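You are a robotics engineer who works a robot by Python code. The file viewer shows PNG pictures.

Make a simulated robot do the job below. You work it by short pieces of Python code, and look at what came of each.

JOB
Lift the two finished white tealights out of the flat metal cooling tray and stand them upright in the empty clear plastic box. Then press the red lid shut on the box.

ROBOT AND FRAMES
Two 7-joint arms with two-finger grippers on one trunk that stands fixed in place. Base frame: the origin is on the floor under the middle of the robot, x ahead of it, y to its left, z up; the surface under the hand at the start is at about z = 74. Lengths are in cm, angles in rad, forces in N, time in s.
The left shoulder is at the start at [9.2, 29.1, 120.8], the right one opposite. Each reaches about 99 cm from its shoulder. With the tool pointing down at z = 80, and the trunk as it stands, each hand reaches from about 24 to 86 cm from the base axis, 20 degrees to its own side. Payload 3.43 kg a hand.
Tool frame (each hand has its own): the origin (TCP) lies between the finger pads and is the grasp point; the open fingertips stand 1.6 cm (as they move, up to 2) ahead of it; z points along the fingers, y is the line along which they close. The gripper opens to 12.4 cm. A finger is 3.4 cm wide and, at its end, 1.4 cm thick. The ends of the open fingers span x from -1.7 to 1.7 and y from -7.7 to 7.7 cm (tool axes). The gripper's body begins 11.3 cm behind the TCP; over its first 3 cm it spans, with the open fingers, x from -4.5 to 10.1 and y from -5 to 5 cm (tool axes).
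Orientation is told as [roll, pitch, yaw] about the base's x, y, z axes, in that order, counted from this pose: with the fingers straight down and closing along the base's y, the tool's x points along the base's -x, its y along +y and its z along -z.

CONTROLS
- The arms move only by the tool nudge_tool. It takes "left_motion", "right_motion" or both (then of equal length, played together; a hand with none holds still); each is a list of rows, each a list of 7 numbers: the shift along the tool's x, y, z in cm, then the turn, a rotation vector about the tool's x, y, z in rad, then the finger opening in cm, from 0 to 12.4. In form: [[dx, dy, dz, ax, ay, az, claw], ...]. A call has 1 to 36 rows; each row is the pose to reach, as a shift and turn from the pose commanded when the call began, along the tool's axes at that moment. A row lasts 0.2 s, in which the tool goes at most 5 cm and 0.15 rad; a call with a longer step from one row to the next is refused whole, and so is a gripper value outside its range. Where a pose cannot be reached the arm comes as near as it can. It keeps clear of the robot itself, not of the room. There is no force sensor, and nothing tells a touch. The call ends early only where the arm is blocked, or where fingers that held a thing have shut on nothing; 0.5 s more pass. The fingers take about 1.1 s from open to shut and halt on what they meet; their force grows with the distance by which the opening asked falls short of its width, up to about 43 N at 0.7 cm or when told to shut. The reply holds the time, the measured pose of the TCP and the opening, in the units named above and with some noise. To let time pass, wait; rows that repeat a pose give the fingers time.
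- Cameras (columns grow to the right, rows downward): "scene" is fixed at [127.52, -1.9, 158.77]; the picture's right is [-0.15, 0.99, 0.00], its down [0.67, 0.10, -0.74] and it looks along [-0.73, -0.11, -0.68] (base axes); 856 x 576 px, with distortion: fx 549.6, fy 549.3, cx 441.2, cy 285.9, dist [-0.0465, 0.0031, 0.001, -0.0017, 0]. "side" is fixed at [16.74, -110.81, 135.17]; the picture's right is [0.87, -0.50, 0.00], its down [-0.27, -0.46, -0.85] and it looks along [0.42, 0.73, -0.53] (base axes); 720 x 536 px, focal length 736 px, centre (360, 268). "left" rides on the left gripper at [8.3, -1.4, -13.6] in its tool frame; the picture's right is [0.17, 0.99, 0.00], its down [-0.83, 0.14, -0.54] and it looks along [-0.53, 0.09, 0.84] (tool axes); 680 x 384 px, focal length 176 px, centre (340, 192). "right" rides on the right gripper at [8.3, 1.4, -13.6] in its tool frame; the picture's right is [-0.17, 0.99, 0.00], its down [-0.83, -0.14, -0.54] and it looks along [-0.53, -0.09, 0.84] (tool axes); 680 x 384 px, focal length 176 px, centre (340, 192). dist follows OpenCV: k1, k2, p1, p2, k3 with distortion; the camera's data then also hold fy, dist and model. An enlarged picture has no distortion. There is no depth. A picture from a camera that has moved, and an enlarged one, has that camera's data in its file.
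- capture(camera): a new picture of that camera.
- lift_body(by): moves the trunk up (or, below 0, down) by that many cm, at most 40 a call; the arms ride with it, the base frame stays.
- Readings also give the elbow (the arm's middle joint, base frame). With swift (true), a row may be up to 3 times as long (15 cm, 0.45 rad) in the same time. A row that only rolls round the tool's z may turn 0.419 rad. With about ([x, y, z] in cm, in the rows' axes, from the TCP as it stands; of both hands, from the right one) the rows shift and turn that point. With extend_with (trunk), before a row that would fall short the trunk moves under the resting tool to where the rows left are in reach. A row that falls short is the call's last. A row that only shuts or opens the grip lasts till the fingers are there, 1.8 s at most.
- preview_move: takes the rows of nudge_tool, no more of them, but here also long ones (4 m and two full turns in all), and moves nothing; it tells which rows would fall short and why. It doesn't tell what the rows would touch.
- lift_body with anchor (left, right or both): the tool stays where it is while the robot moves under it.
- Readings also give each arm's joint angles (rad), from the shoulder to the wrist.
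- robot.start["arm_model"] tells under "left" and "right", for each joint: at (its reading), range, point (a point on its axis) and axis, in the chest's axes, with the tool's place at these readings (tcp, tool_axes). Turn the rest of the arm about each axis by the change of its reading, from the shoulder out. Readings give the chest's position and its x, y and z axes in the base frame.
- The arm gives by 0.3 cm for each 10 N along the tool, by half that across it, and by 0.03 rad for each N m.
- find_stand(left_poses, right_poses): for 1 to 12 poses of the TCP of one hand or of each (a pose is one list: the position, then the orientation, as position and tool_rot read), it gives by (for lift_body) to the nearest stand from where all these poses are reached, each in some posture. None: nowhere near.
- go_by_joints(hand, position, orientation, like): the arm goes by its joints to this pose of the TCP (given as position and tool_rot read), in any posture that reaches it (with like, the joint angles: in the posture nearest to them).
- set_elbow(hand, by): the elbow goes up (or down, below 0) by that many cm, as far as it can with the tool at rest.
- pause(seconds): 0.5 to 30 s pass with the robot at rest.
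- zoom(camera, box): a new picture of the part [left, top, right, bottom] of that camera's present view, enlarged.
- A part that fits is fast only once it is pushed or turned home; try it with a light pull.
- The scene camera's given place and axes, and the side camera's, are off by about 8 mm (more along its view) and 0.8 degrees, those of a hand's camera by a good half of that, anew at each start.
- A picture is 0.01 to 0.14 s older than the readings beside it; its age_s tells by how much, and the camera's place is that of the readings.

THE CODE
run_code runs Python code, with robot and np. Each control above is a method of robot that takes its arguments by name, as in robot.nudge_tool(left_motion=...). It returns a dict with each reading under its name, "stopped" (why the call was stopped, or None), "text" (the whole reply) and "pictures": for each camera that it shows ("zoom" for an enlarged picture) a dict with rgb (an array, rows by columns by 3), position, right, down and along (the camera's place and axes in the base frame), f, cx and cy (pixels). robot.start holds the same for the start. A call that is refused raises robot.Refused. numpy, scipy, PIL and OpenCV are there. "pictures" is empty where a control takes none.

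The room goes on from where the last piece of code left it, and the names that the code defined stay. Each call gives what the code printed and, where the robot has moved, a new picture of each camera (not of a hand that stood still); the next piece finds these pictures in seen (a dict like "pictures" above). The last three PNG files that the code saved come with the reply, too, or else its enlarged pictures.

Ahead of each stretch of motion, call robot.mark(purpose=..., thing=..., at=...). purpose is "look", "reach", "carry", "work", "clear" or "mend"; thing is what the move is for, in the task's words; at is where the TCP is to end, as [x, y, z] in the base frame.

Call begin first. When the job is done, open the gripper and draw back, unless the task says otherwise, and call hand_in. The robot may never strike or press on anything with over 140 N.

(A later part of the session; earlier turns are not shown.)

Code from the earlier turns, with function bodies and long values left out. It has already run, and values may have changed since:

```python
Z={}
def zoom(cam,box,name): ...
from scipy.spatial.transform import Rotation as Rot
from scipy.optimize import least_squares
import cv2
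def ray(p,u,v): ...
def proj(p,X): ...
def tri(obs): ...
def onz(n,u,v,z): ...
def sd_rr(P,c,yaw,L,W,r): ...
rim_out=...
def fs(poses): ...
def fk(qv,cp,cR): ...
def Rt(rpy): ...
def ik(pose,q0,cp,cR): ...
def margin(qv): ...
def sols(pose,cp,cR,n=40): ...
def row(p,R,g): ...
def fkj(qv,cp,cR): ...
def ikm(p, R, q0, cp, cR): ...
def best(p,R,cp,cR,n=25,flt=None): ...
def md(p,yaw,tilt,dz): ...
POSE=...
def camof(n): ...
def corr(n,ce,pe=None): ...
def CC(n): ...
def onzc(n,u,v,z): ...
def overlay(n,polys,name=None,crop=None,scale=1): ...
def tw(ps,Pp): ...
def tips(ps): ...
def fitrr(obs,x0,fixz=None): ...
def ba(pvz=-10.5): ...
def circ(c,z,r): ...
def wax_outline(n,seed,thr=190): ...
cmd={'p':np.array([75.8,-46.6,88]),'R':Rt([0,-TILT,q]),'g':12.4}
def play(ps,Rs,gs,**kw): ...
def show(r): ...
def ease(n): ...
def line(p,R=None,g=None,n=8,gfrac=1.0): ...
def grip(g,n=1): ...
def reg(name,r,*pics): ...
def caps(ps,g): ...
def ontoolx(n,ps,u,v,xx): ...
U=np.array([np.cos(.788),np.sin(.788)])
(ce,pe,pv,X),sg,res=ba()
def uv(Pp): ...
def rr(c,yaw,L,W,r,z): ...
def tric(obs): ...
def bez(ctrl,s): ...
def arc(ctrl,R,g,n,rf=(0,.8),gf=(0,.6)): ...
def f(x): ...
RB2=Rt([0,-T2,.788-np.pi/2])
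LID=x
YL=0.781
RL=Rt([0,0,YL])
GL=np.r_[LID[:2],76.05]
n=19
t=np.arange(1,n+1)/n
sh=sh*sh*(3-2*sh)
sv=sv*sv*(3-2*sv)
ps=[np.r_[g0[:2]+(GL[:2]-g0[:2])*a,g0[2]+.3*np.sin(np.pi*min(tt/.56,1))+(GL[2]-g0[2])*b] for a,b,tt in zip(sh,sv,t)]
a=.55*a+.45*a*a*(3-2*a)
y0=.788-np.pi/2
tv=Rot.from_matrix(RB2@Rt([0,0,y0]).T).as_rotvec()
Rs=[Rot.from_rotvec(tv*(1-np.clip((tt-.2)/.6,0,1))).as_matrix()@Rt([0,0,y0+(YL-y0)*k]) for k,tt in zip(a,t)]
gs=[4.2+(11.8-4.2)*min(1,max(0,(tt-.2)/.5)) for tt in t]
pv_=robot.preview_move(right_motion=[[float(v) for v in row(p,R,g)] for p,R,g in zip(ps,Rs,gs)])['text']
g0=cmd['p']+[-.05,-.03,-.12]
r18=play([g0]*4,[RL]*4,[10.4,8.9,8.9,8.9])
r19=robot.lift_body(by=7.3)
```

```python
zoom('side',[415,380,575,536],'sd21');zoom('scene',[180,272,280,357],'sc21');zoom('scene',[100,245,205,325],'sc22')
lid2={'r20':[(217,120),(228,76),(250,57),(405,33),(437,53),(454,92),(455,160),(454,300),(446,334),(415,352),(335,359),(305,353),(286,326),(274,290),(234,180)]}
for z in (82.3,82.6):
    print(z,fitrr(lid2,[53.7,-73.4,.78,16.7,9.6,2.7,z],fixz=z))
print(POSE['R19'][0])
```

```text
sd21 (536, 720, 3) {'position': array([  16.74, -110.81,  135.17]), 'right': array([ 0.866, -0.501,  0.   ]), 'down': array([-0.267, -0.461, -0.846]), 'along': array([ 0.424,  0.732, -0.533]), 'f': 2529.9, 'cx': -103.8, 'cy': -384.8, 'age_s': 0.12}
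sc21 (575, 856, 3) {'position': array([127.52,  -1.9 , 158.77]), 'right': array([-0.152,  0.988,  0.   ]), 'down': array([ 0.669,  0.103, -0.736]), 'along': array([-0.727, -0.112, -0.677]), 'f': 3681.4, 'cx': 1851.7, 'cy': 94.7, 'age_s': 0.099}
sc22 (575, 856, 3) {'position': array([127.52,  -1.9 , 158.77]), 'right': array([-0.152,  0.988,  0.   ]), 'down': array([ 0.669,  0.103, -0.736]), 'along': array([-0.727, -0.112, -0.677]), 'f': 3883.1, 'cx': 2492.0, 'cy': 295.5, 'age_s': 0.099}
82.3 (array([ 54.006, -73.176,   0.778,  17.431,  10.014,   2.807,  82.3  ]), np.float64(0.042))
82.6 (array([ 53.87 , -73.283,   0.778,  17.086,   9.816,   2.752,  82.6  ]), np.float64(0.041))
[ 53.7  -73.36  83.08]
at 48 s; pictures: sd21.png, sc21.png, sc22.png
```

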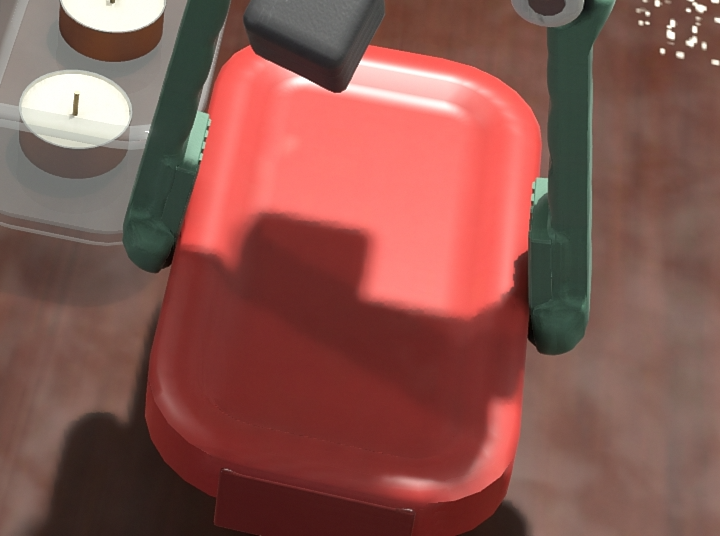

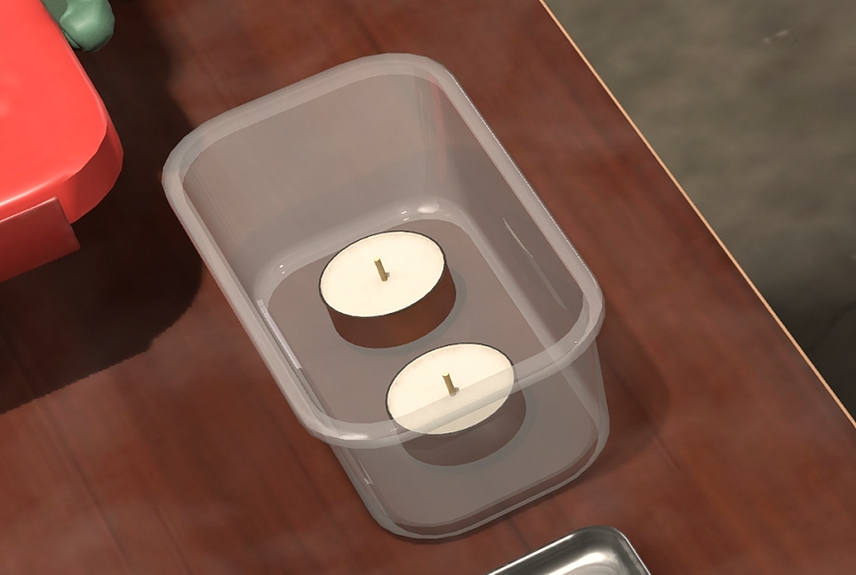

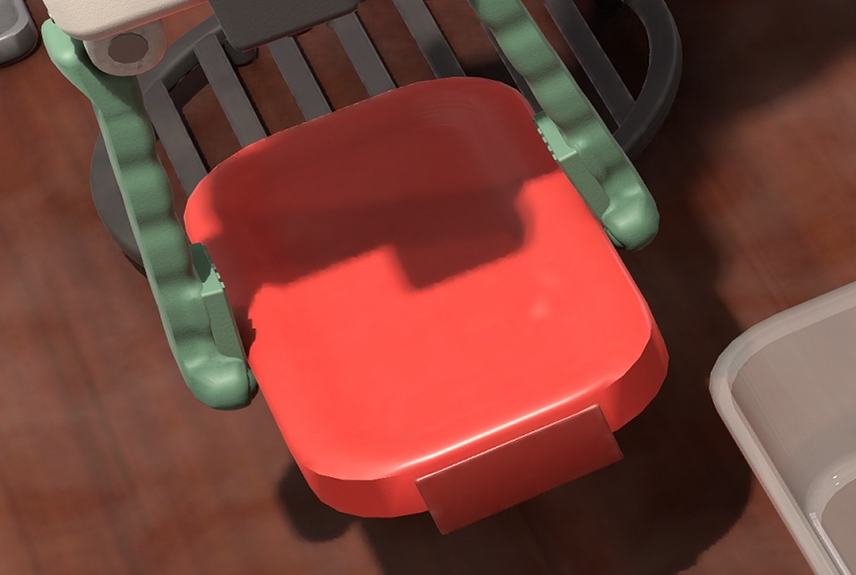

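```python
lid2['sc22']=[(184,212),(196,184),(235,152),(320,116),(410,83),(455,76),(500,82),(525,101),(580,200),(645,302),(652,330),(638,362),(605,387),(510,428),(420,466),(365,480),(320,475),(295,455),(270,405)]
lid2['sd21']=[(148,385),(165,300),(215,85),(235,55),(400,50),(470,64),(515,90),(541,135),(524,400),(513,465),(490,489),(440,503),(330,486),(215,460),(170,432)]
x,e=fitrr(lid2,[53.7,-73.4,.78,16.7,9.6,2.7,82.6]);print(x,e);LH=x
for n in lid2: print(n,fitrr({n:lid2[n]},x,fixz=x[6]))
print('fixed cams only',fitrr({n:lid2[n] for n in('sc22','sd21')},x))
print('flap tops',[uv(onzc('sc22',u,v,x[6]-.2)) for u,v in((416,480),(599,405))],[uv(onzc('sd21',u,v,x[6]-.2)) for u,v in((221,468),(414,510))])
# box shift by image comparison
a=Z['sc_b2']['rgb'];b=Z['sc21']['rgb']
ro={'sc21':[(163,180),(171,152),(199,126),(277,91),(352,61),(392,53),(432,59),(455,80),(527,184),(592,279),(605,307),(594,342),(558,372),(468,411),(398,442),(353,448),(313,435),(289,402),(232,305),(172,205)],
'sd17':[(262,60),(285,35),(490,45),(530,68),(544,103),(515,230),(484,358),(462,388),(415,402),(330,388),(240,370),(195,351),(173,313),(181,278),(221,170)]}
xb,e=fitrr(ro,[56,-57,.78,16,9,2.5,79.9]);print(xb,e)
print('old, same cams',fitrr({n:rim_out[n] for n in('sc_b2','sd_b2')},xb))
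overlay('sc21',[(rr(xb[:2],xb[2],xb[3],xb[4],xb[5],xb[6]),(255,255,0))])
for nm,pts in (('pivots',[('sd20',232,50,1,1),('sd20',525,102,1,-1),('sc20',111,76,-1,-1),('sc20',302,9,-1,1)]),):
    for n,u,v,sx,sy in pts:
        W=tw('R19',[pv*[sx,sy,1]])[0];print(n,onzc(n,u,v,W[2])-W)
```

```text
[ 53.693 -73.392   0.784  17.025   9.707   2.809  82.654] 0.095
r20 (array([ 53.845, -73.302,   0.778,  17.024,   9.78 ,   2.742,  82.654]), np.float64(0.041))
sc22 (array([ 53.682, -73.391,   0.787,  16.99 ,   9.606,   2.722,  82.654]), np.float64(0.045))
sd21 (array([ 53.57 , -73.462,   0.787,  16.971,   9.712,   2.854,  82.654]), np.float64(0.04))
fixed cams only (array([ 53.621, -73.432,   0.787,  16.996,   9.66 ,   2.781,  82.599]), np.float64(0.047))
flap tops [array([-4.32, 12.22]), array([-4.27,  7.31])] [array([-21.61,   7.25]), array([-21.61,  12.16])]
[ 56.012 -57.17    0.787  16.603   8.964   2.487  79.838] 0.038
old, same cams (array([ 55.952, -57.24 ,   0.786,  16.608,   8.97 ,   2.498,  79.856]), np.float64(0.037))
sd20 [-0.014  0.036  0.   ]
sd20 [0.006 0.026 0.   ]
sc20 [-0.069 -0.051  0.   ]
sc20 [-0.046 -0.035  0.   ]
at 48 s; pictures: ov_sc21.png
```

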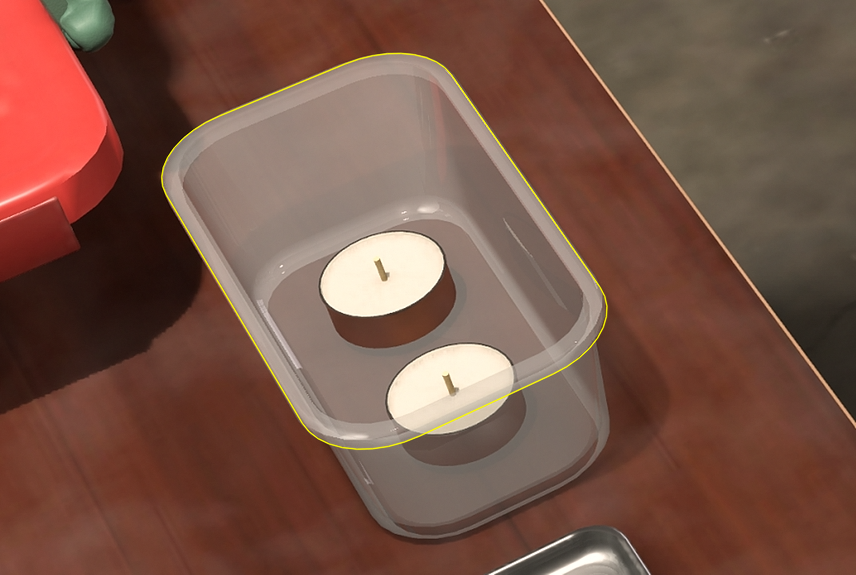

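```python
cmd['p']=np.array([53.76,-73.47,83.2])
g0=cmd['p'].copy();H=np.array([56.09,-57.10,82.55])
ps=bez([g0,g0+[0,1,.6],np.r_[H[:2],84.3],np.r_[H[:2],83.7],H],ease(13))
print(np.array([np.r_[uv(p),p[2]] for p in ps]).round(1))
r20=play(ps,[RL]*13,[8.9]*13)
zoom('side',[345,295,495,450],'sd23');zoom('scene',[170,262,280,357],'sc23');zoom('right',[160,60,510,258],'r23');reg('R20',r20,'r23')
```

```text
[[-13.    9.8  83.2]
 [-12.6   9.5  83.3]
 [-11.6   8.8  83.5]
 [ -9.8   7.4  83.7]
 [ -7.4   5.6  83.8]
 [ -4.9   3.8  83.9]
 [ -2.7   2.2  83.8]
 [ -1.1   1.   83.6]
 [ -0.3   0.4  83.4]
 [  0.1   0.1  83.1]
 [  0.2   0.   82.8]
 [  0.2   0.   82.6]
 [  0.2   0.   82.6]]
stopped None t 51.0
pos [55.99, -57.03, 82.71] cmd [ 56.09 -57.1   82.55] rot [-0.002, 0.002, 0.779] gap 9.76
q [0.908, 0.241, 0.648, 1.164, -0.747, -1.773, -0.717] chest [4.19, 0.04, 136.1]
sd23 (536, 720, 3) {'position': array([  16.74, -110.81,  135.17]), 'right': array([ 0.866, -0.501,  0.   ]), 'down': array([-0.267, -0.461, -0.846]), 'along': array([ 0.424,  0.732, -0.533]), 'f': 2546.3, 'cx': 152.5, 'cy': -93.4, 'age_s': 0.113}
sc23 (575, 856, 3) {'position': array([127.52,  -1.9 , 158.77]), 'right': array([-0.152,  0.988,  0.   ]), 'down': array([ 0.669,  0.103, -0.736]), 'along': array([-0.727, -0.112, -0.677]), 'f': 3293.2, 'cx': 1732.4, 'cy': 145.3, 'age_s': 0.125}
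r23 (384, 680, 3) {'position': array([ 49.23, -61.89,  96.23]), 'right': array([-0.577,  0.817,  0.001]), 'down': array([0.69 , 0.486, 0.537]), 'along': array([ 0.438,  0.311, -0.843]), 'f': 341.5, 'cx': 349.7, 'cy': 256.0, 'age_s': 0.108}
at 51 s; pictures: scene, right, side, sd23.png, sc23.png, r23.png
```

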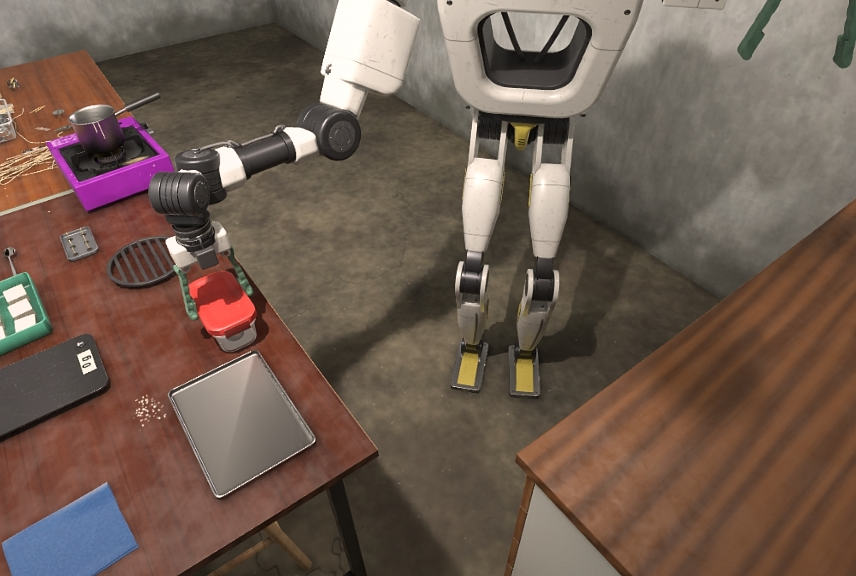

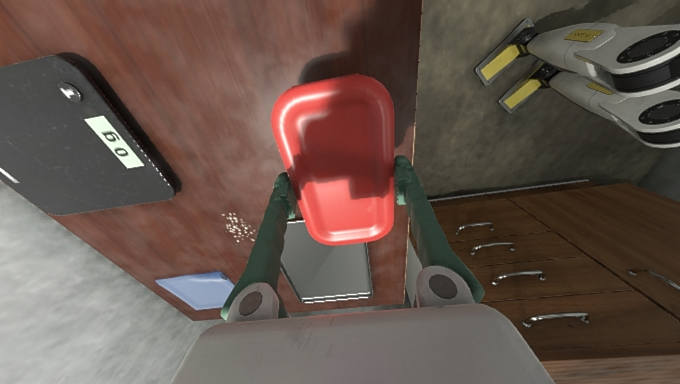

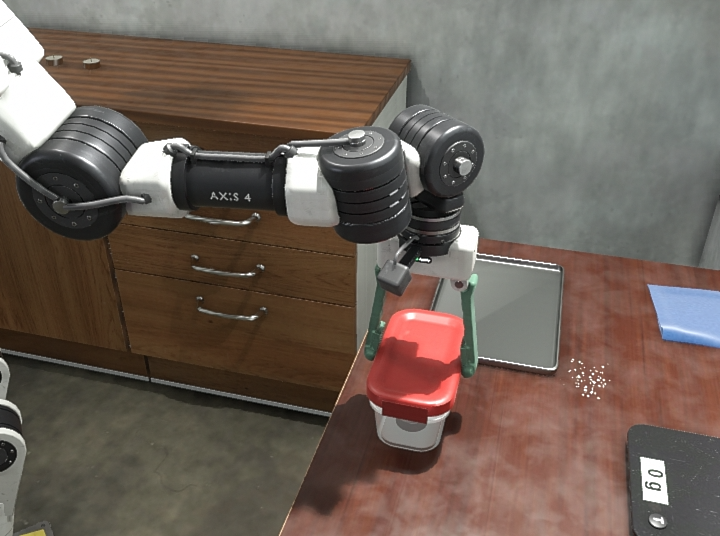

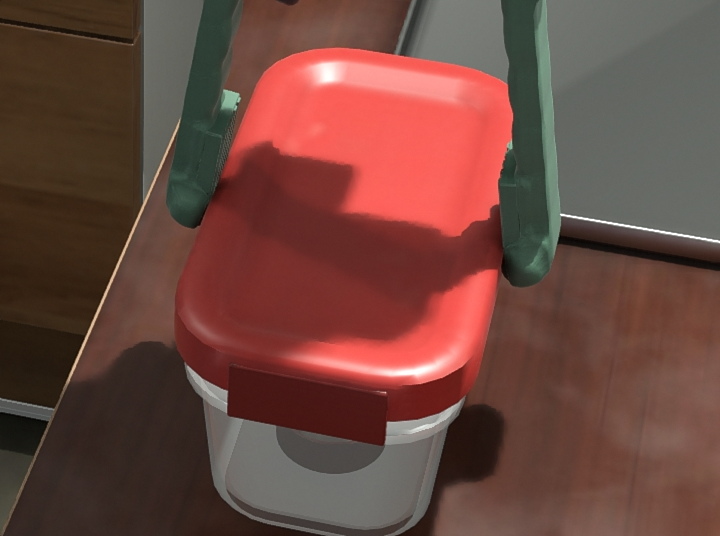

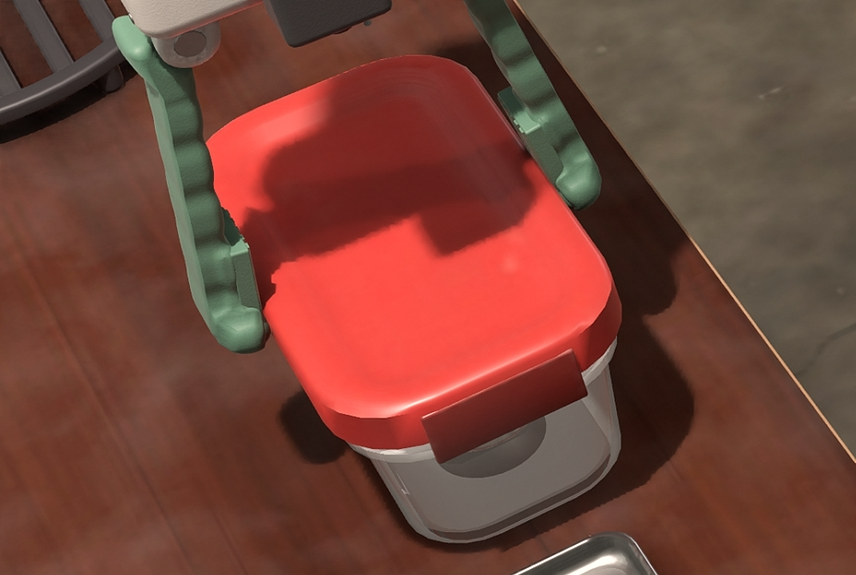

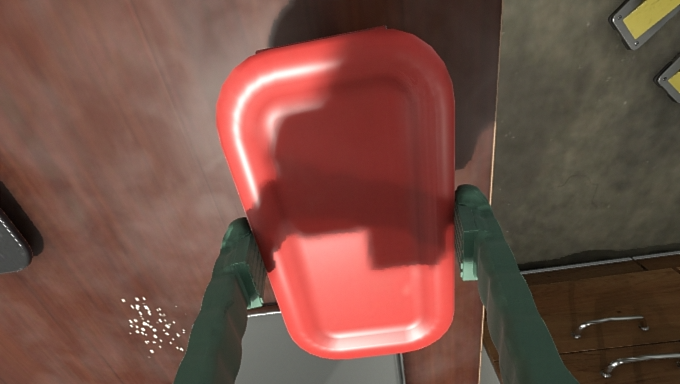

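```python
lid3={'sd23':[(176,300),(184,273),(245,110),(263,74),(290,55),(335,48),(400,55),(470,68),(500,80),(495,295),(480,345),(462,369),(425,383),(385,385),(300,373),(230,359),(195,338)],
'sc23':[(215,132),(245,113),(310,86),(375,60),(415,55),(455,62),(478,82),(580,225),(605,262),(612,292),(598,322),(570,343),(490,381),(420,410),(375,418),(335,412),(312,392),(280,345)]}
x,e=fitrr(lid3,[56,-57,.78,17,9.6,2.7,82.2]);print(x,e,'offset from box u,v',uv(x)-uv(xb))
for n in lid3: print(n,fitrr({n:lid3[n]},x,fixz=x[6]))
fl=[uv(onzc('sc23',u,v,x[6]-.2))-uv(xb) for u,v in((422,418),(572,349))]+[uv(onzc('sd23',u,v,x[6]-.2))-uv(xb) for u,v in((230,366),(387,392))];print(fl,np.mean(fl,0))
```

```text
[ 56.106 -57.089   0.79   17.127   9.756   3.039  82.231] 0.042 offset from box u,v [0.13 0.01]
sd23 (array([ 56.088, -57.077,   0.794,  17.163,   9.759,   3.124,  82.231]), np.float64(0.04))
sc23 (array([ 56.112, -57.097,   0.789,  17.098,   9.734,   2.957,  82.231]), np.float64(0.038))
[array([8.71, 2.49]), array([ 8.71, -2.43]), array([-8.53, -2.44]), array([-8.38,  2.42])] [0.128 0.01 ]
at 51 s; pictures: none, as the robot has not moved
```

```python
robot.mark(purpose='work',thing='red lid',at=[56.0,-57.17,80.7])
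g0=cmd['p'].copy();H2=np.r_[g0[:2]-.1*U,80.5]
ps=[np.r_[H2[:2],z] for z in (82.35,82.05,81.75,81.45,81.15,80.9,80.65,80.5)]
r21=play(ps,[RL]*len(ps),[8.9]*len(ps))
zoom('side',[345,305,495,460],'sd24');zoom('scene',[170,262,280,357],'sc24');zoom('right',[160,60,510,258],'r24');reg('R21',r21,'r24')
```

```text
stopped None t 52.7
pos [56.07, -57.06, 81.5] cmd [ 56.019 -57.171  80.5  ] rot [0.012, 0.016, 0.78] gap 9.76
q [0.909, 0.269, 0.604, 1.103, -0.726, -1.735, -0.705] chest [4.0, 0.18, 136.15]
sd24 (536, 720, 3) {'position': array([  16.74, -110.81,  135.17]), 'right': array([ 0.866, -0.501,  0.   ]), 'down': array([-0.267, -0.461, -0.846]), 'along': array([ 0.424,  0.732, -0.533]), 'f': 2546.3, 'cx': 152.5, 'cy': -127.9, 'age_s': 0.108}
sc24 (575, 856, 3) {'position': array([127.52,  -1.9 , 158.77]), 'right': array([-0.152,  0.988,  0.   ]), 'down': array([ 0.669,  0.103, -0.736]), 'along': array([-0.727, -0.112, -0.677]), 'f': 3293.2, 'cx': 1732.4, 'cy': 145.3, 'age_s': 0.12}
r24 (384, 680, 3) {'position': array([ 49.47, -61.95,  95.3 ]), 'right': array([-0.575,  0.818,  0.011]), 'down': array([0.7  , 0.485, 0.524]), 'along': array([ 0.424,  0.309, -0.852]), 'f': 341.5, 'cx': 349.7, 'cy': 256.0, 'age_s': 0.103}
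at 53 s; pictures: scene, right, side, sd24.png, sc24.png, r24.png
```

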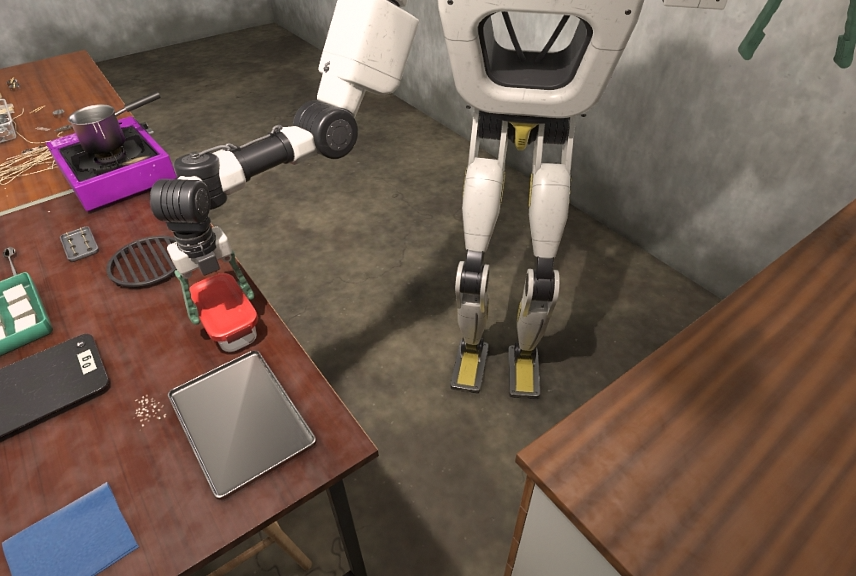

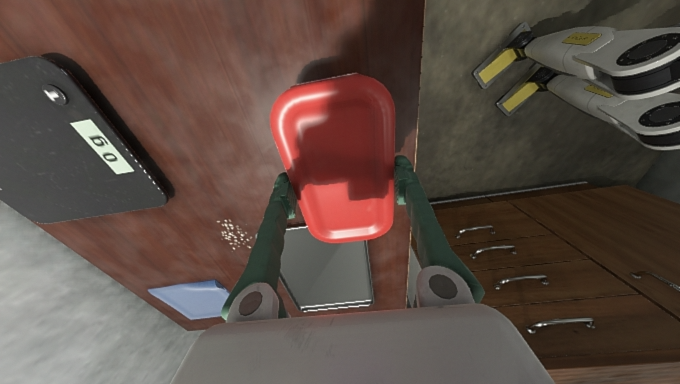

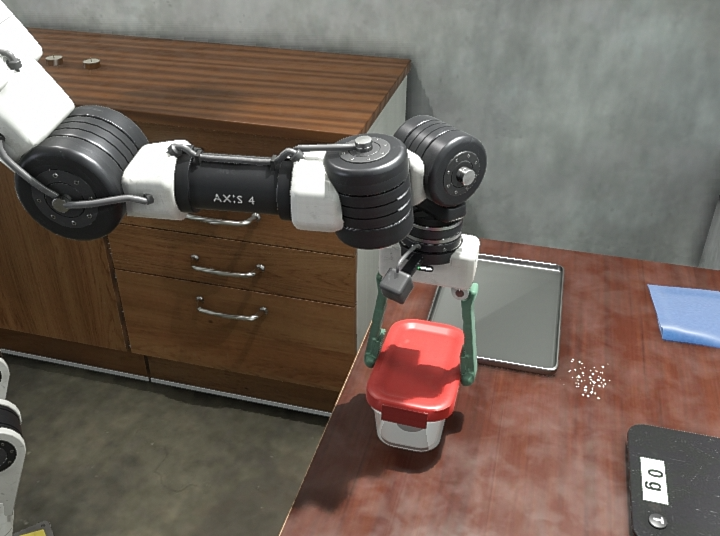

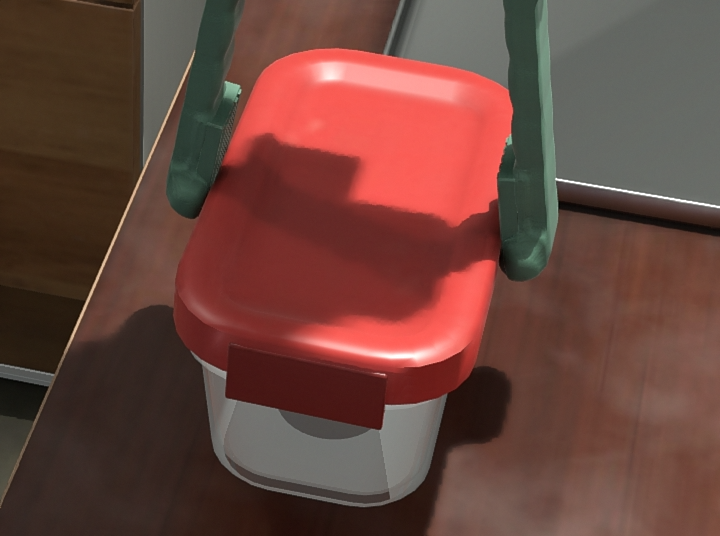

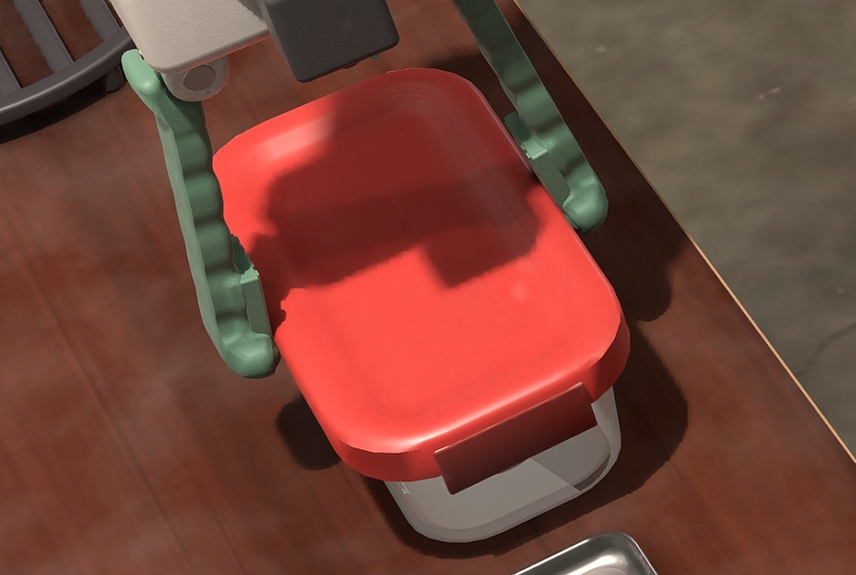

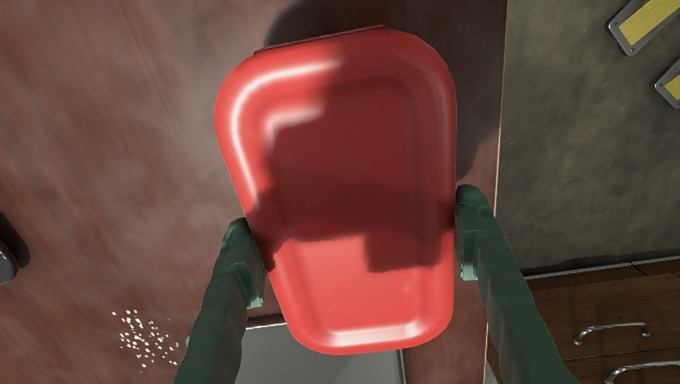

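```python
def lidpose(obs,z0=81):
    # flap corners: top and bottom, both ends
    def model(x,dims):
        L,W,h,L2=dims
        Pm={'sc':np.array([[L,-W,0],[L,W,0],[L2,-W,-h],[L2,W,-h]]),'sd':np.array([[-L,W,0],[-L,-W,0],[-L2,W,-h],[-L2,-W,-h]])}
        R=Rot.from_euler('xyz',x[3:6]).as_matrix()
        return {k:v@R.T+x[:3] for k,v in Pm.items()}
    def f(x):
        M=model(x,DIMS if DIMS is not None else x[6:])
        r=np.concatenate([(proj(CC(n),M[n[:2]])-pts).ravel() for n,pts in obs.items()])
        if DIMS is None: r=np.r_[r,(x[2]-z0)/.01,x[4]/.0005]
        return r
    s=least_squares(f,np.r_[56,-57,z0,0,0,.788,[] if DIMS is not None else [8.6,2.45,2.1,8.6]]);return s.x,np.sqrt(np.mean(s.fun**2))
DIMS=None
x,e=lidpose({'sc23':[(422,418),(572,349),(438,464),(587,396)],'sd23':[(230,366),(387,392),(228,414),(385,444)]},82.03);print(x,e,uv(x)-uv(xb));DIMS=x[6:]
x,e=lidpose({'sc24':[(435,451),(583,383),(451,494),(597,426)],'sd24':[(229,345),(385,374),(226,397),(383,429)]});print(x,e,uv(x)-uv(xb),'ends z',x[2]-8.6*x[4],x[2]+8.6*x[4])
zoom('side',[360,385,470,460],'sd25');zoom('scene',[200,305,275,358],'sc25');zoom('left',[5,60,118,140],'l25')
```

```text
[ 56.119 -57.079  82.03   -0.012  -0.      0.785   8.581   2.462   2.117   8.567] 0.7459824629320032 [0.14 0.02]
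[ 56.119 -57.074  80.914  -0.003   0.052   0.783] 0.6894905595134887 [0.15 0.01] ends z 80.46361444617438 81.36463687121449
sd25 (536, 720, 3) {'position': array([  16.74, -110.81,  135.17]), 'right': array([ 0.866, -0.501,  0.   ]), 'down': array([-0.267, -0.461, -0.846]), 'along': array([ 0.424,  0.732, -0.533]), 'f': 4819.6, 'cx': 0.0, 'cy': -743.3, 'age_s': 0.108}
sc25 (575, 856, 3) {'position': array([127.52,  -1.9 , 158.77]), 'right': array([-0.152,  0.988,  0.   ]), 'down': array([ 0.669,  0.103, -0.736]), 'along': array([-0.727, -0.112, -0.677]), 'f': 5905.5, 'cx': 2628.6, 'cy': -205.6, 'age_s': 0.12}
l25 (384, 680, 3) {'position': array([ 32.28,  35.93, 144.63]), 'right': array([-0.165,  0.986, -0.003]), 'down': array([0.831, 0.14 , 0.539]), 'along': array([ 0.532,  0.086, -0.843]), 'f': 845.1, 'cx': 1632.0, 'cy': 633.6, 'age_s': 0.118}
at 53 s; pictures: sd25.png, sc25.png, l25.png
```

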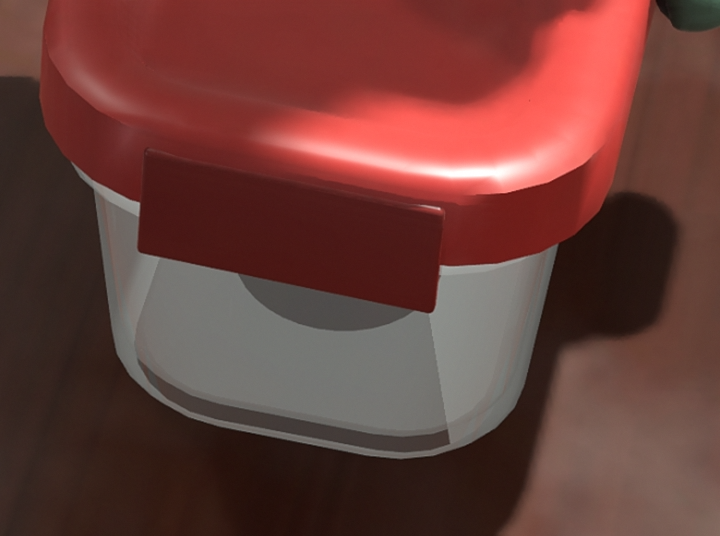

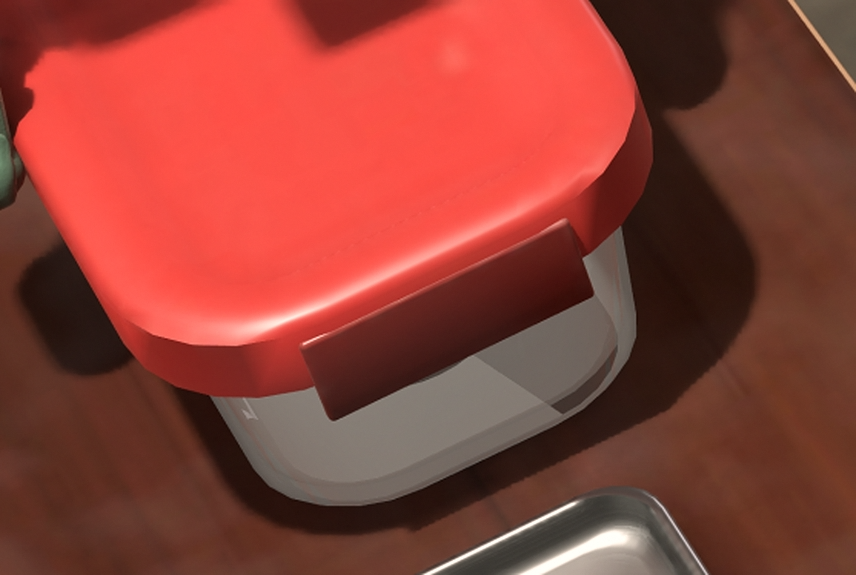

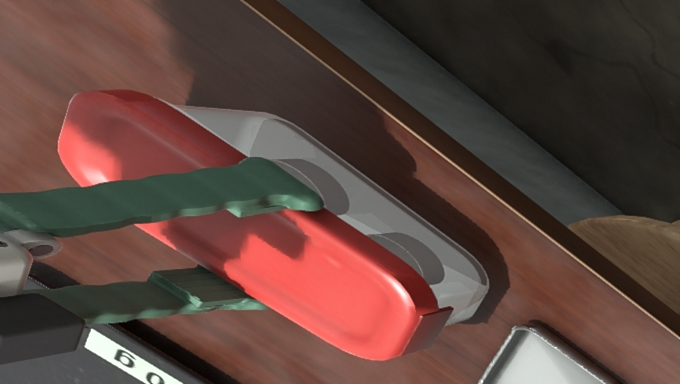

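```python
robot.mark(purpose='mend',thing='red lid',at=[55.87,-57.3,81.95])
g0=cmd['p'].copy()
ps=[np.r_[g0[:2]-d*U,z] for d,z in ((0,81.1),(0,81.7),(.08,82.0),(.2,82.0),(.22,82.0))]
r22=play(ps,[RL]*len(ps),[8.9]*len(ps))
zoom('side',[345,305,495,460],'sd26');zoom('scene',[170,262,280,357],'sc26');zoom('right',[160,60,510,258],'r26');reg('R22',r22,'r26')
print(uv(POSE['R22'][0]),uv(POSE['R21'][0]),uv(POSE['R20'][0]))
```

```text
stopped None t 53.8
pos [55.81, -57.22, 82.15] cmd [ 55.864 -57.327  82.   ] rot [0.0, 0.001, 0.781] gap 9.76
q [0.901, 0.248, 0.644, 1.155, -0.745, -1.756, -0.719] chest [4.23, -0.05, 136.18]
sd26 (536, 720, 3) {'position': array([  16.74, -110.81,  135.17]), 'right': array([ 0.866, -0.501,  0.   ]), 'down': array([-0.267, -0.461, -0.846]), 'along': array([ 0.424,  0.732, -0.533]), 'f': 2546.3, 'cx': 152.5, 'cy': -127.9, 'age_s': 0.112}
sc26 (575, 856, 3) {'position': array([127.52,  -1.9 , 158.77]), 'right': array([-0.152,  0.988,  0.   ]), 'down': array([ 0.669,  0.103, -0.736]), 'along': array([-0.727, -0.112, -0.677]), 'f': 3293.2, 'cx': 1732.4, 'cy': 145.3, 'age_s': 0.124}
r26 (384, 680, 3) {'position': array([ 48.98, -62.14,  95.68]), 'right': array([-0.576,  0.817, -0.001]), 'down': array([0.688, 0.486, 0.54 ]), 'along': array([ 0.442,  0.31 , -0.842]), 'f': 341.5, 'cx': 349.7, 'cy': 256.0, 'age_s': 0.107}
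[-0.06 -0.11] [ 0.24 -0.04] [ 0.21 -0.12]
at 54 s; pictures: scene, right, side, sd26.png, sc26.png, r26.png
```

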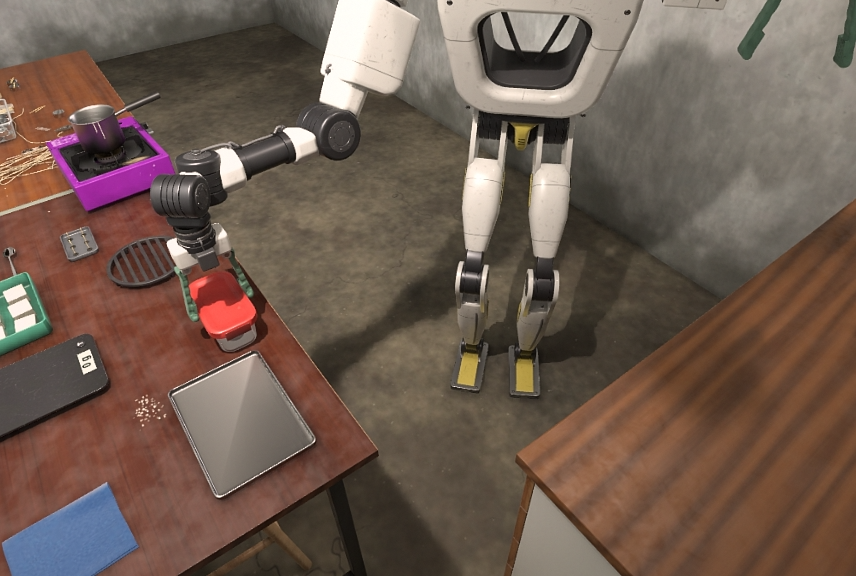

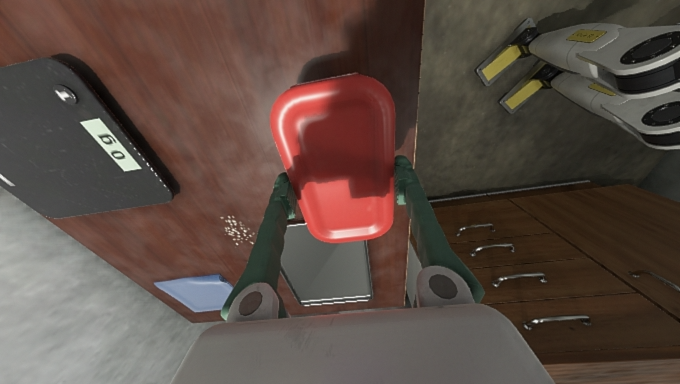

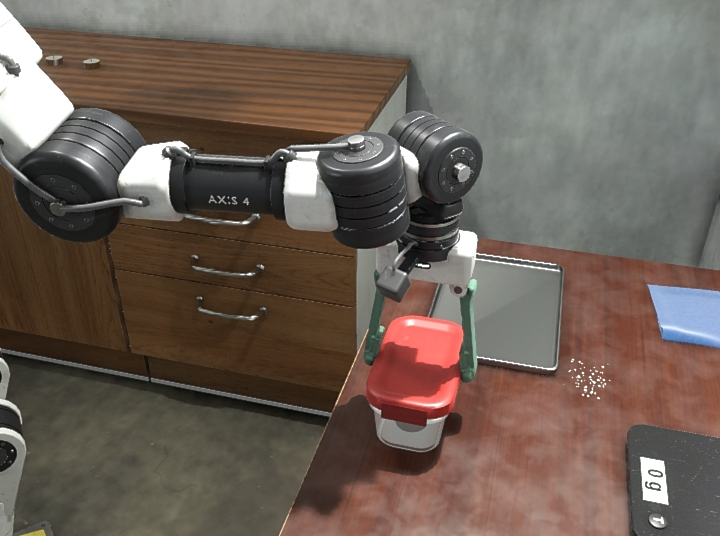

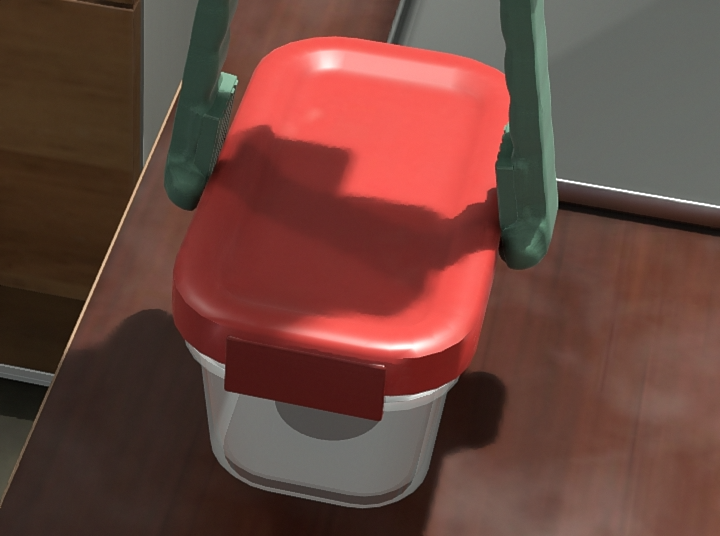

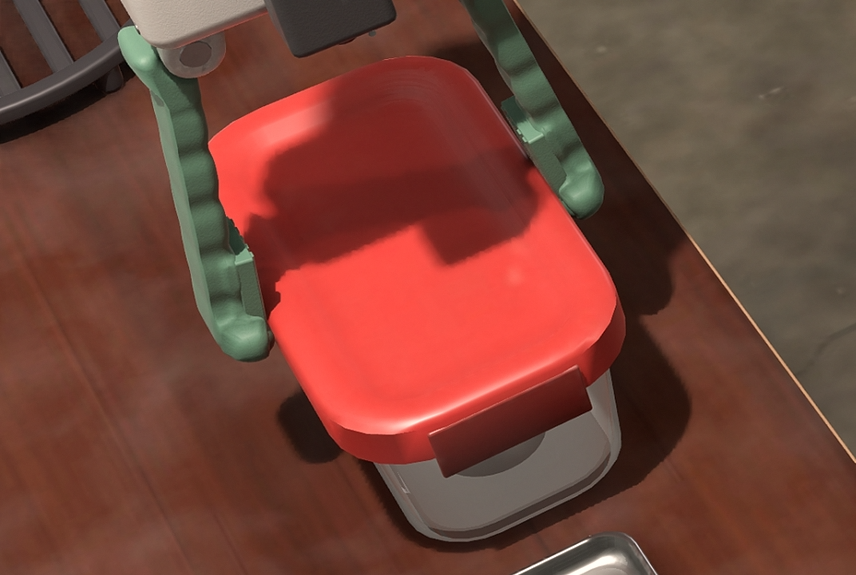

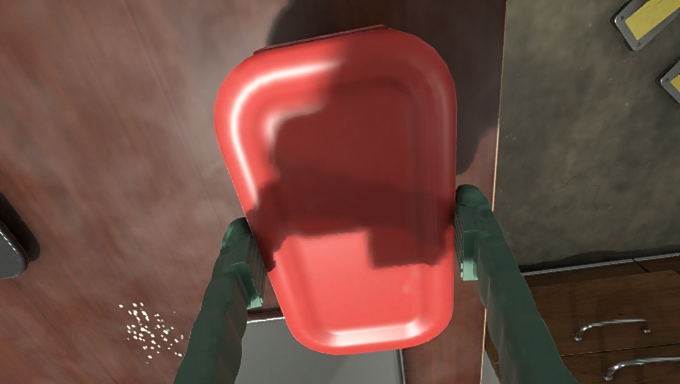

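```python
x,e=lidpose({'sc26':[(428,435),(577,366),(443,478),(592,410)],'sd26':[(227,336),(385,365),(225,388),(382,420)]});print(x,e,uv(x)-uv(xb),'ends z',x[2]-8.6*x[4],x[2]+8.6*x[4])
def shift(n1,n2,box):
    a=cv2.cvtColor(Z[n1]['rgb'],cv2.COLOR_RGB2GRAY).astype(np.float32);b=cv2.cvtColor(Z[n2]['rgb'],cv2.COLOR_RGB2GRAY).astype(np.float32)
    s=Z[n2]['f']/Z[n1]['f'];M=np.array([[s,0,Z[n2]['cx']-s*Z[n1]['cx']+.5*(s-1)],[0,s,Z[n2]['cy']-s*Z[n1]['cy']+.5*(s-1)]])
    a=cv2.warpAffine(a,M,b.shape[::-1]);l,t,r_,b_=box;m=12
    res=cv2.matchTemplate(b[t-m:b_+m,l-m:r_+m],a[t:b_,l:r_],cv2.TM_CCOEFF_NORMED);res=cv2.resize(res,None,fx=8,fy=8,interpolation=cv2.INTER_CUBIC);_,v,_,loc=cv2.minMaxLoc(res)
    return (np.array(loc)+.5)/8-.5-m,v
print(shift('sc23','sc24',(400,490,600,545)),shift('sc23','sc26',(400,490,600,545)),shift('sd23','sd24',(205,445,440,500)),shift('sd23','sd26',(205,445,440,500)))
```

```text
[ 56.002 -57.171  81.49   -0.003   0.044   0.783] 0.6330482218717364 [-0.01  0.  ] ends z 81.1102305351205 81.86907536122162
(array([ 0.438, -0.438]), 0.8750977516174316) (array([ 0.438, -1.188]), 0.9676949977874756) (array([-0.312,  0.312]), 0.9609475135803223) (array([-1.312,  1.188]), 0.9960639476776123)
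at 54 s; pictures: none, as the robot has not moved
```

```python
robot.mark(purpose='work',thing='red lid',at=[55.76,-57.43,80.5])
g0=cmd['p'].copy()
seq=((.04,81.85,0),(.08,81.65,0),(.09,81.45,-.008),(.11,81.25,-.02),(.13,81.05,-.032),(.15,80.8,-.04),(.15,80.55,-.04),(.15,80.35,-.04))
ps=[np.r_[g0[:2]-d*U,z] for d,z,_ in seq];Rs=[Rt([0,p_,YL+.002]) for _,_,p_ in seq]
r23=play(ps,Rs,[8.9]*len(ps))
zoom('side',[345,305,495,460],'sd27');zoom('scene',[170,262,280,357],'sc27');zoom('left',[5,60,118,140],'l27');reg('R23',r23)
print(uv(POSE['R23'][0]))
```

```text
stopped None t 55.6
pos [55.84, -57.34, 81.06] cmd [ 55.759 -57.433  80.35 ] rot [-0.005, -0.045, 0.781] gap 9.76
q [0.89, 0.248, 0.681, 1.136, -0.752, -1.705, -0.742] chest [4.09, 0.12, 136.17]
sd27 (536, 720, 3) {'position': array([  16.74, -110.81,  135.17]), 'right': array([ 0.866, -0.501,  0.   ]), 'down': array([-0.267, -0.461, -0.846]), 'along': array([ 0.424,  0.732, -0.533]), 'f': 2546.3, 'cx': 152.5, 'cy': -127.9, 'age_s': 0.117}
sc27 (575, 856, 3) {'position': array([127.52,  -1.9 , 158.77]), 'right': array([-0.152,  0.988,  0.   ]), 'down': array([ 0.669,  0.103, -0.736]), 'along': array([-0.727, -0.112, -0.677]), 'f': 3293.2, 'cx': 1732.4, 'cy': 145.3, 'age_s': 0.096}
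l27 (384, 680, 3) {'position': array([ 32.36,  35.87, 144.63]), 'right': array([-0.166,  0.986, -0.004]), 'down': array([0.831, 0.142, 0.538]), 'along': array([ 0.531,  0.086, -0.843]), 'f': 845.1, 'cx': 1632.0, 'cy': 633.6, 'age_s': 0.094}
[-0.12 -0.01]
at 56 s; pictures: scene, right, side, sd27.png, sc27.png, l27.png
```

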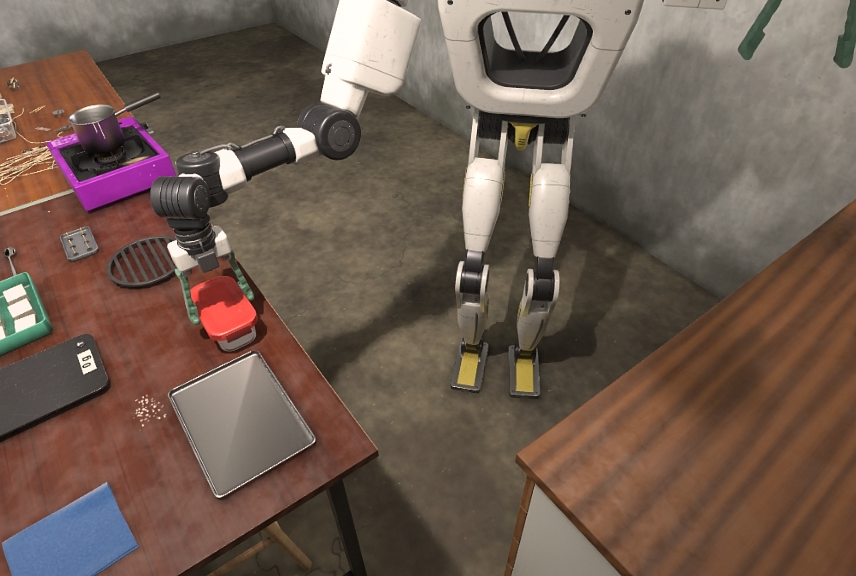

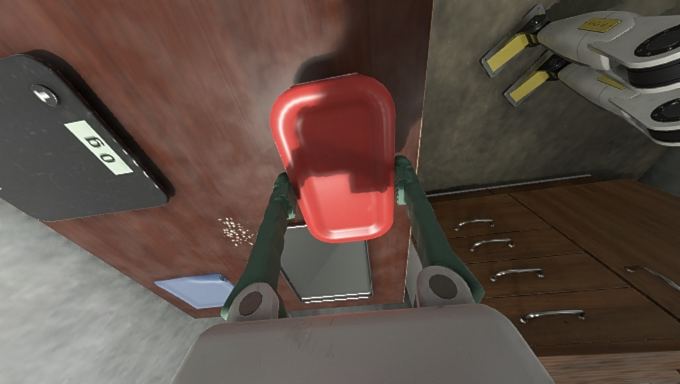

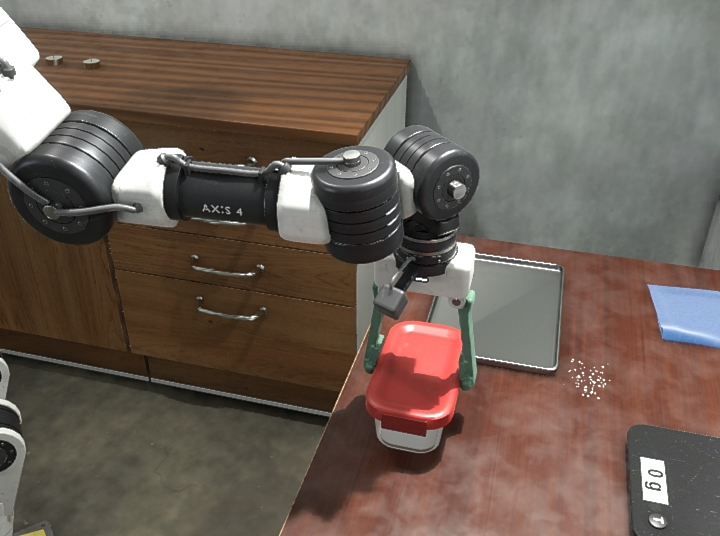

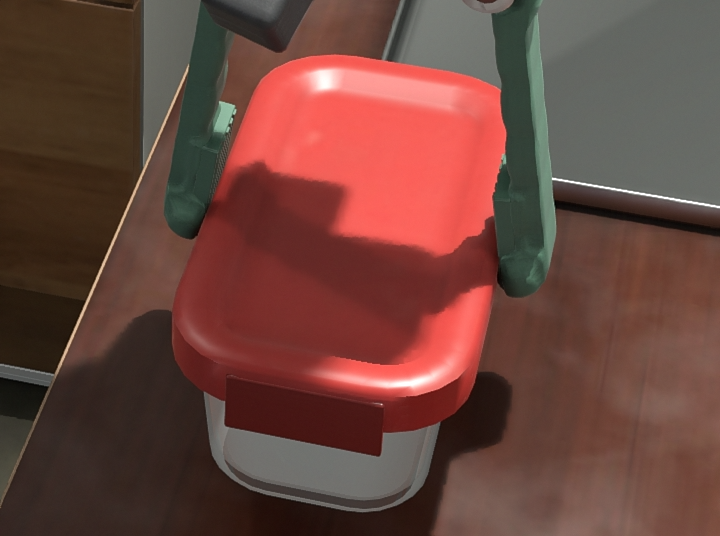

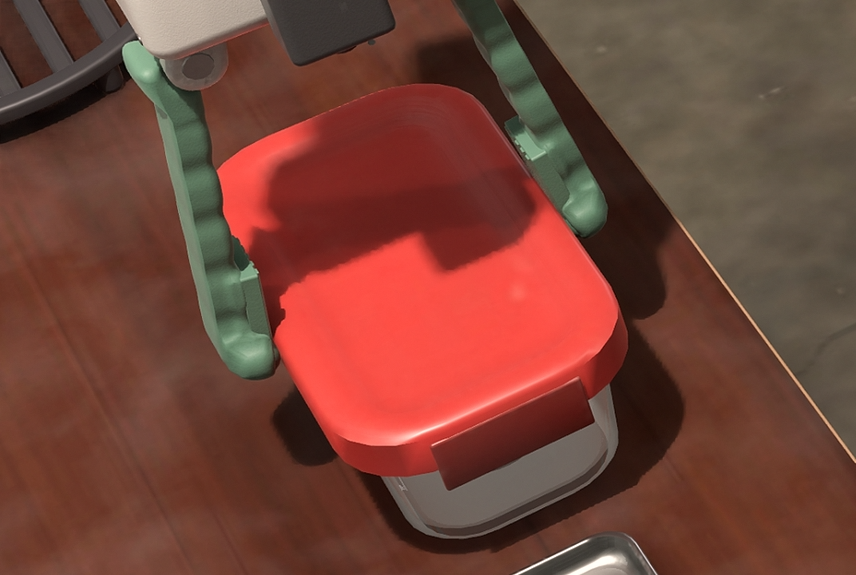

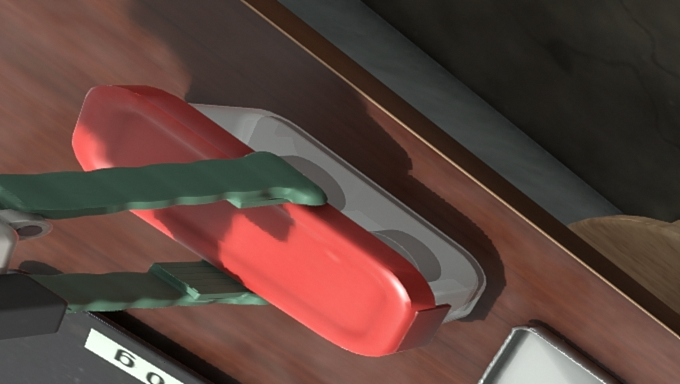

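```python
x,e=lidpose({'sc27':[(431,445),(579,377),(447,490),(595,421)],'sd27':[(227,375),(383,404),(224,426),(381,456)]});print(x,e,uv(x)-uv(xb),'ends z',x[2]-8.6*x[4],x[2]+8.6*x[4])
print(shift('sc23','sc27',(400,490,600,545)),shift('sd23','sd27',(205,460,440,500)))
Z['sd10x']=Z['sd10']
# rim top from the inner edge of the near rim in the two fixed cameras
for z in (79.9,80.0,80.1,80.2): print(z,uv(onzc('sc_b2',480,394,z)),uv(onzc('sd_b2',330,365,z)),'far outer',uv(onzc('sc_b2',310,89,z)),uv(onzc('sd_b2',400,32,z)))
```

```text
[ 55.807 -57.416  80.454  -0.005   0.013   0.788] 0.6662318929672171 [-0.32  0.03] ends z 80.3437162781957 80.56450751825068
(array([-2.562, -4.188]), 0.939423680305481) (array([-1.438,  5.188]), 0.9848352074623108)
79.9 [7.41 0.79] [-7.35  0.39] far outer [-8.23  0.15] [ 8.31 -0.54]
80.0 [7.51 0.8 ] [-7.46  0.4 ] far outer [-8.1   0.16] [ 8.18 -0.52]
80.1 [7.62 0.81] [-7.56  0.42] far outer [-7.98  0.18] [ 8.05 -0.5 ]
80.2 [7.72 0.83] [-7.67  0.44] far outer [-7.86  0.19] [ 7.92 -0.49]
at 56 s; pictures: none, as the robot has not moved
```

```python
g0=cmd['p'].copy()
robot.mark(purpose='work',thing='red lid',at=[55.8,-57.35,80.75])
ps=[np.r_[g0[:2],z] for z in (80.1,79.85,79.6,79.35,79.15,79.05,79.05)]
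r24=play(ps,[Rt([0,-.045,YL+.002])]*len(ps),[8.9]*len(ps))
zoom('side',[345,305,495,460],'sd28');zoom('scene',[170,262,280,357],'sc28');zoom('right',[160,60,510,258],'r28');reg('R24',r24,'r28')
print(shift('sc27','sc28',(415,365,615,470)),shift('sd27','sd28',(215,360,400,430)))
```

```text
stopped None t 57.1
pos [55.87, -57.37, 81.05] cmd [ 55.759 -57.433  79.05 ] rot [-0.007, -0.046, 0.783] gap 9.76
q [0.894, 0.258, 0.672, 1.114, -0.749, -1.691, -0.742] chest [3.76, 0.58, 136.23]
sd28 (536, 720, 3) {'position': array([  16.74, -110.81,  135.17]), 'right': array([ 0.866, -0.501,  0.   ]), 'down': array([-0.267, -0.461, -0.846]), 'along': array([ 0.424,  0.732, -0.533]), 'f': 2546.3, 'cx': 152.5, 'cy': -127.9, 'age_s': 0.122}
sc28 (575, 856, 3) {'position': array([127.52,  -1.9 , 158.77]), 'right': array([-0.152,  0.988,  0.   ]), 'down': array([ 0.669,  0.103, -0.736]), 'along': array([-0.727, -0.112, -0.677]), 'f': 3293.2, 'cx': 1732.4, 'cy': 145.3, 'age_s': 0.101}
r28 (384, 680, 3) {'position': array([ 48.37, -62.62,  94.15]), 'right': array([-0.577,  0.817,  0.003]), 'down': array([0.667, 0.469, 0.579]), 'along': array([ 0.472,  0.336, -0.815]), 'f': 341.5, 'cx': 349.7, 'cy': 256.0, 'age_s': 0.117}
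(array([-0.688,  0.438]), 0.999176025390625) (array([0.438, 2.188]), 0.9988515973091125)
at 57 s; pictures: scene, side, sd28.png, sc28.png, r28.png
```

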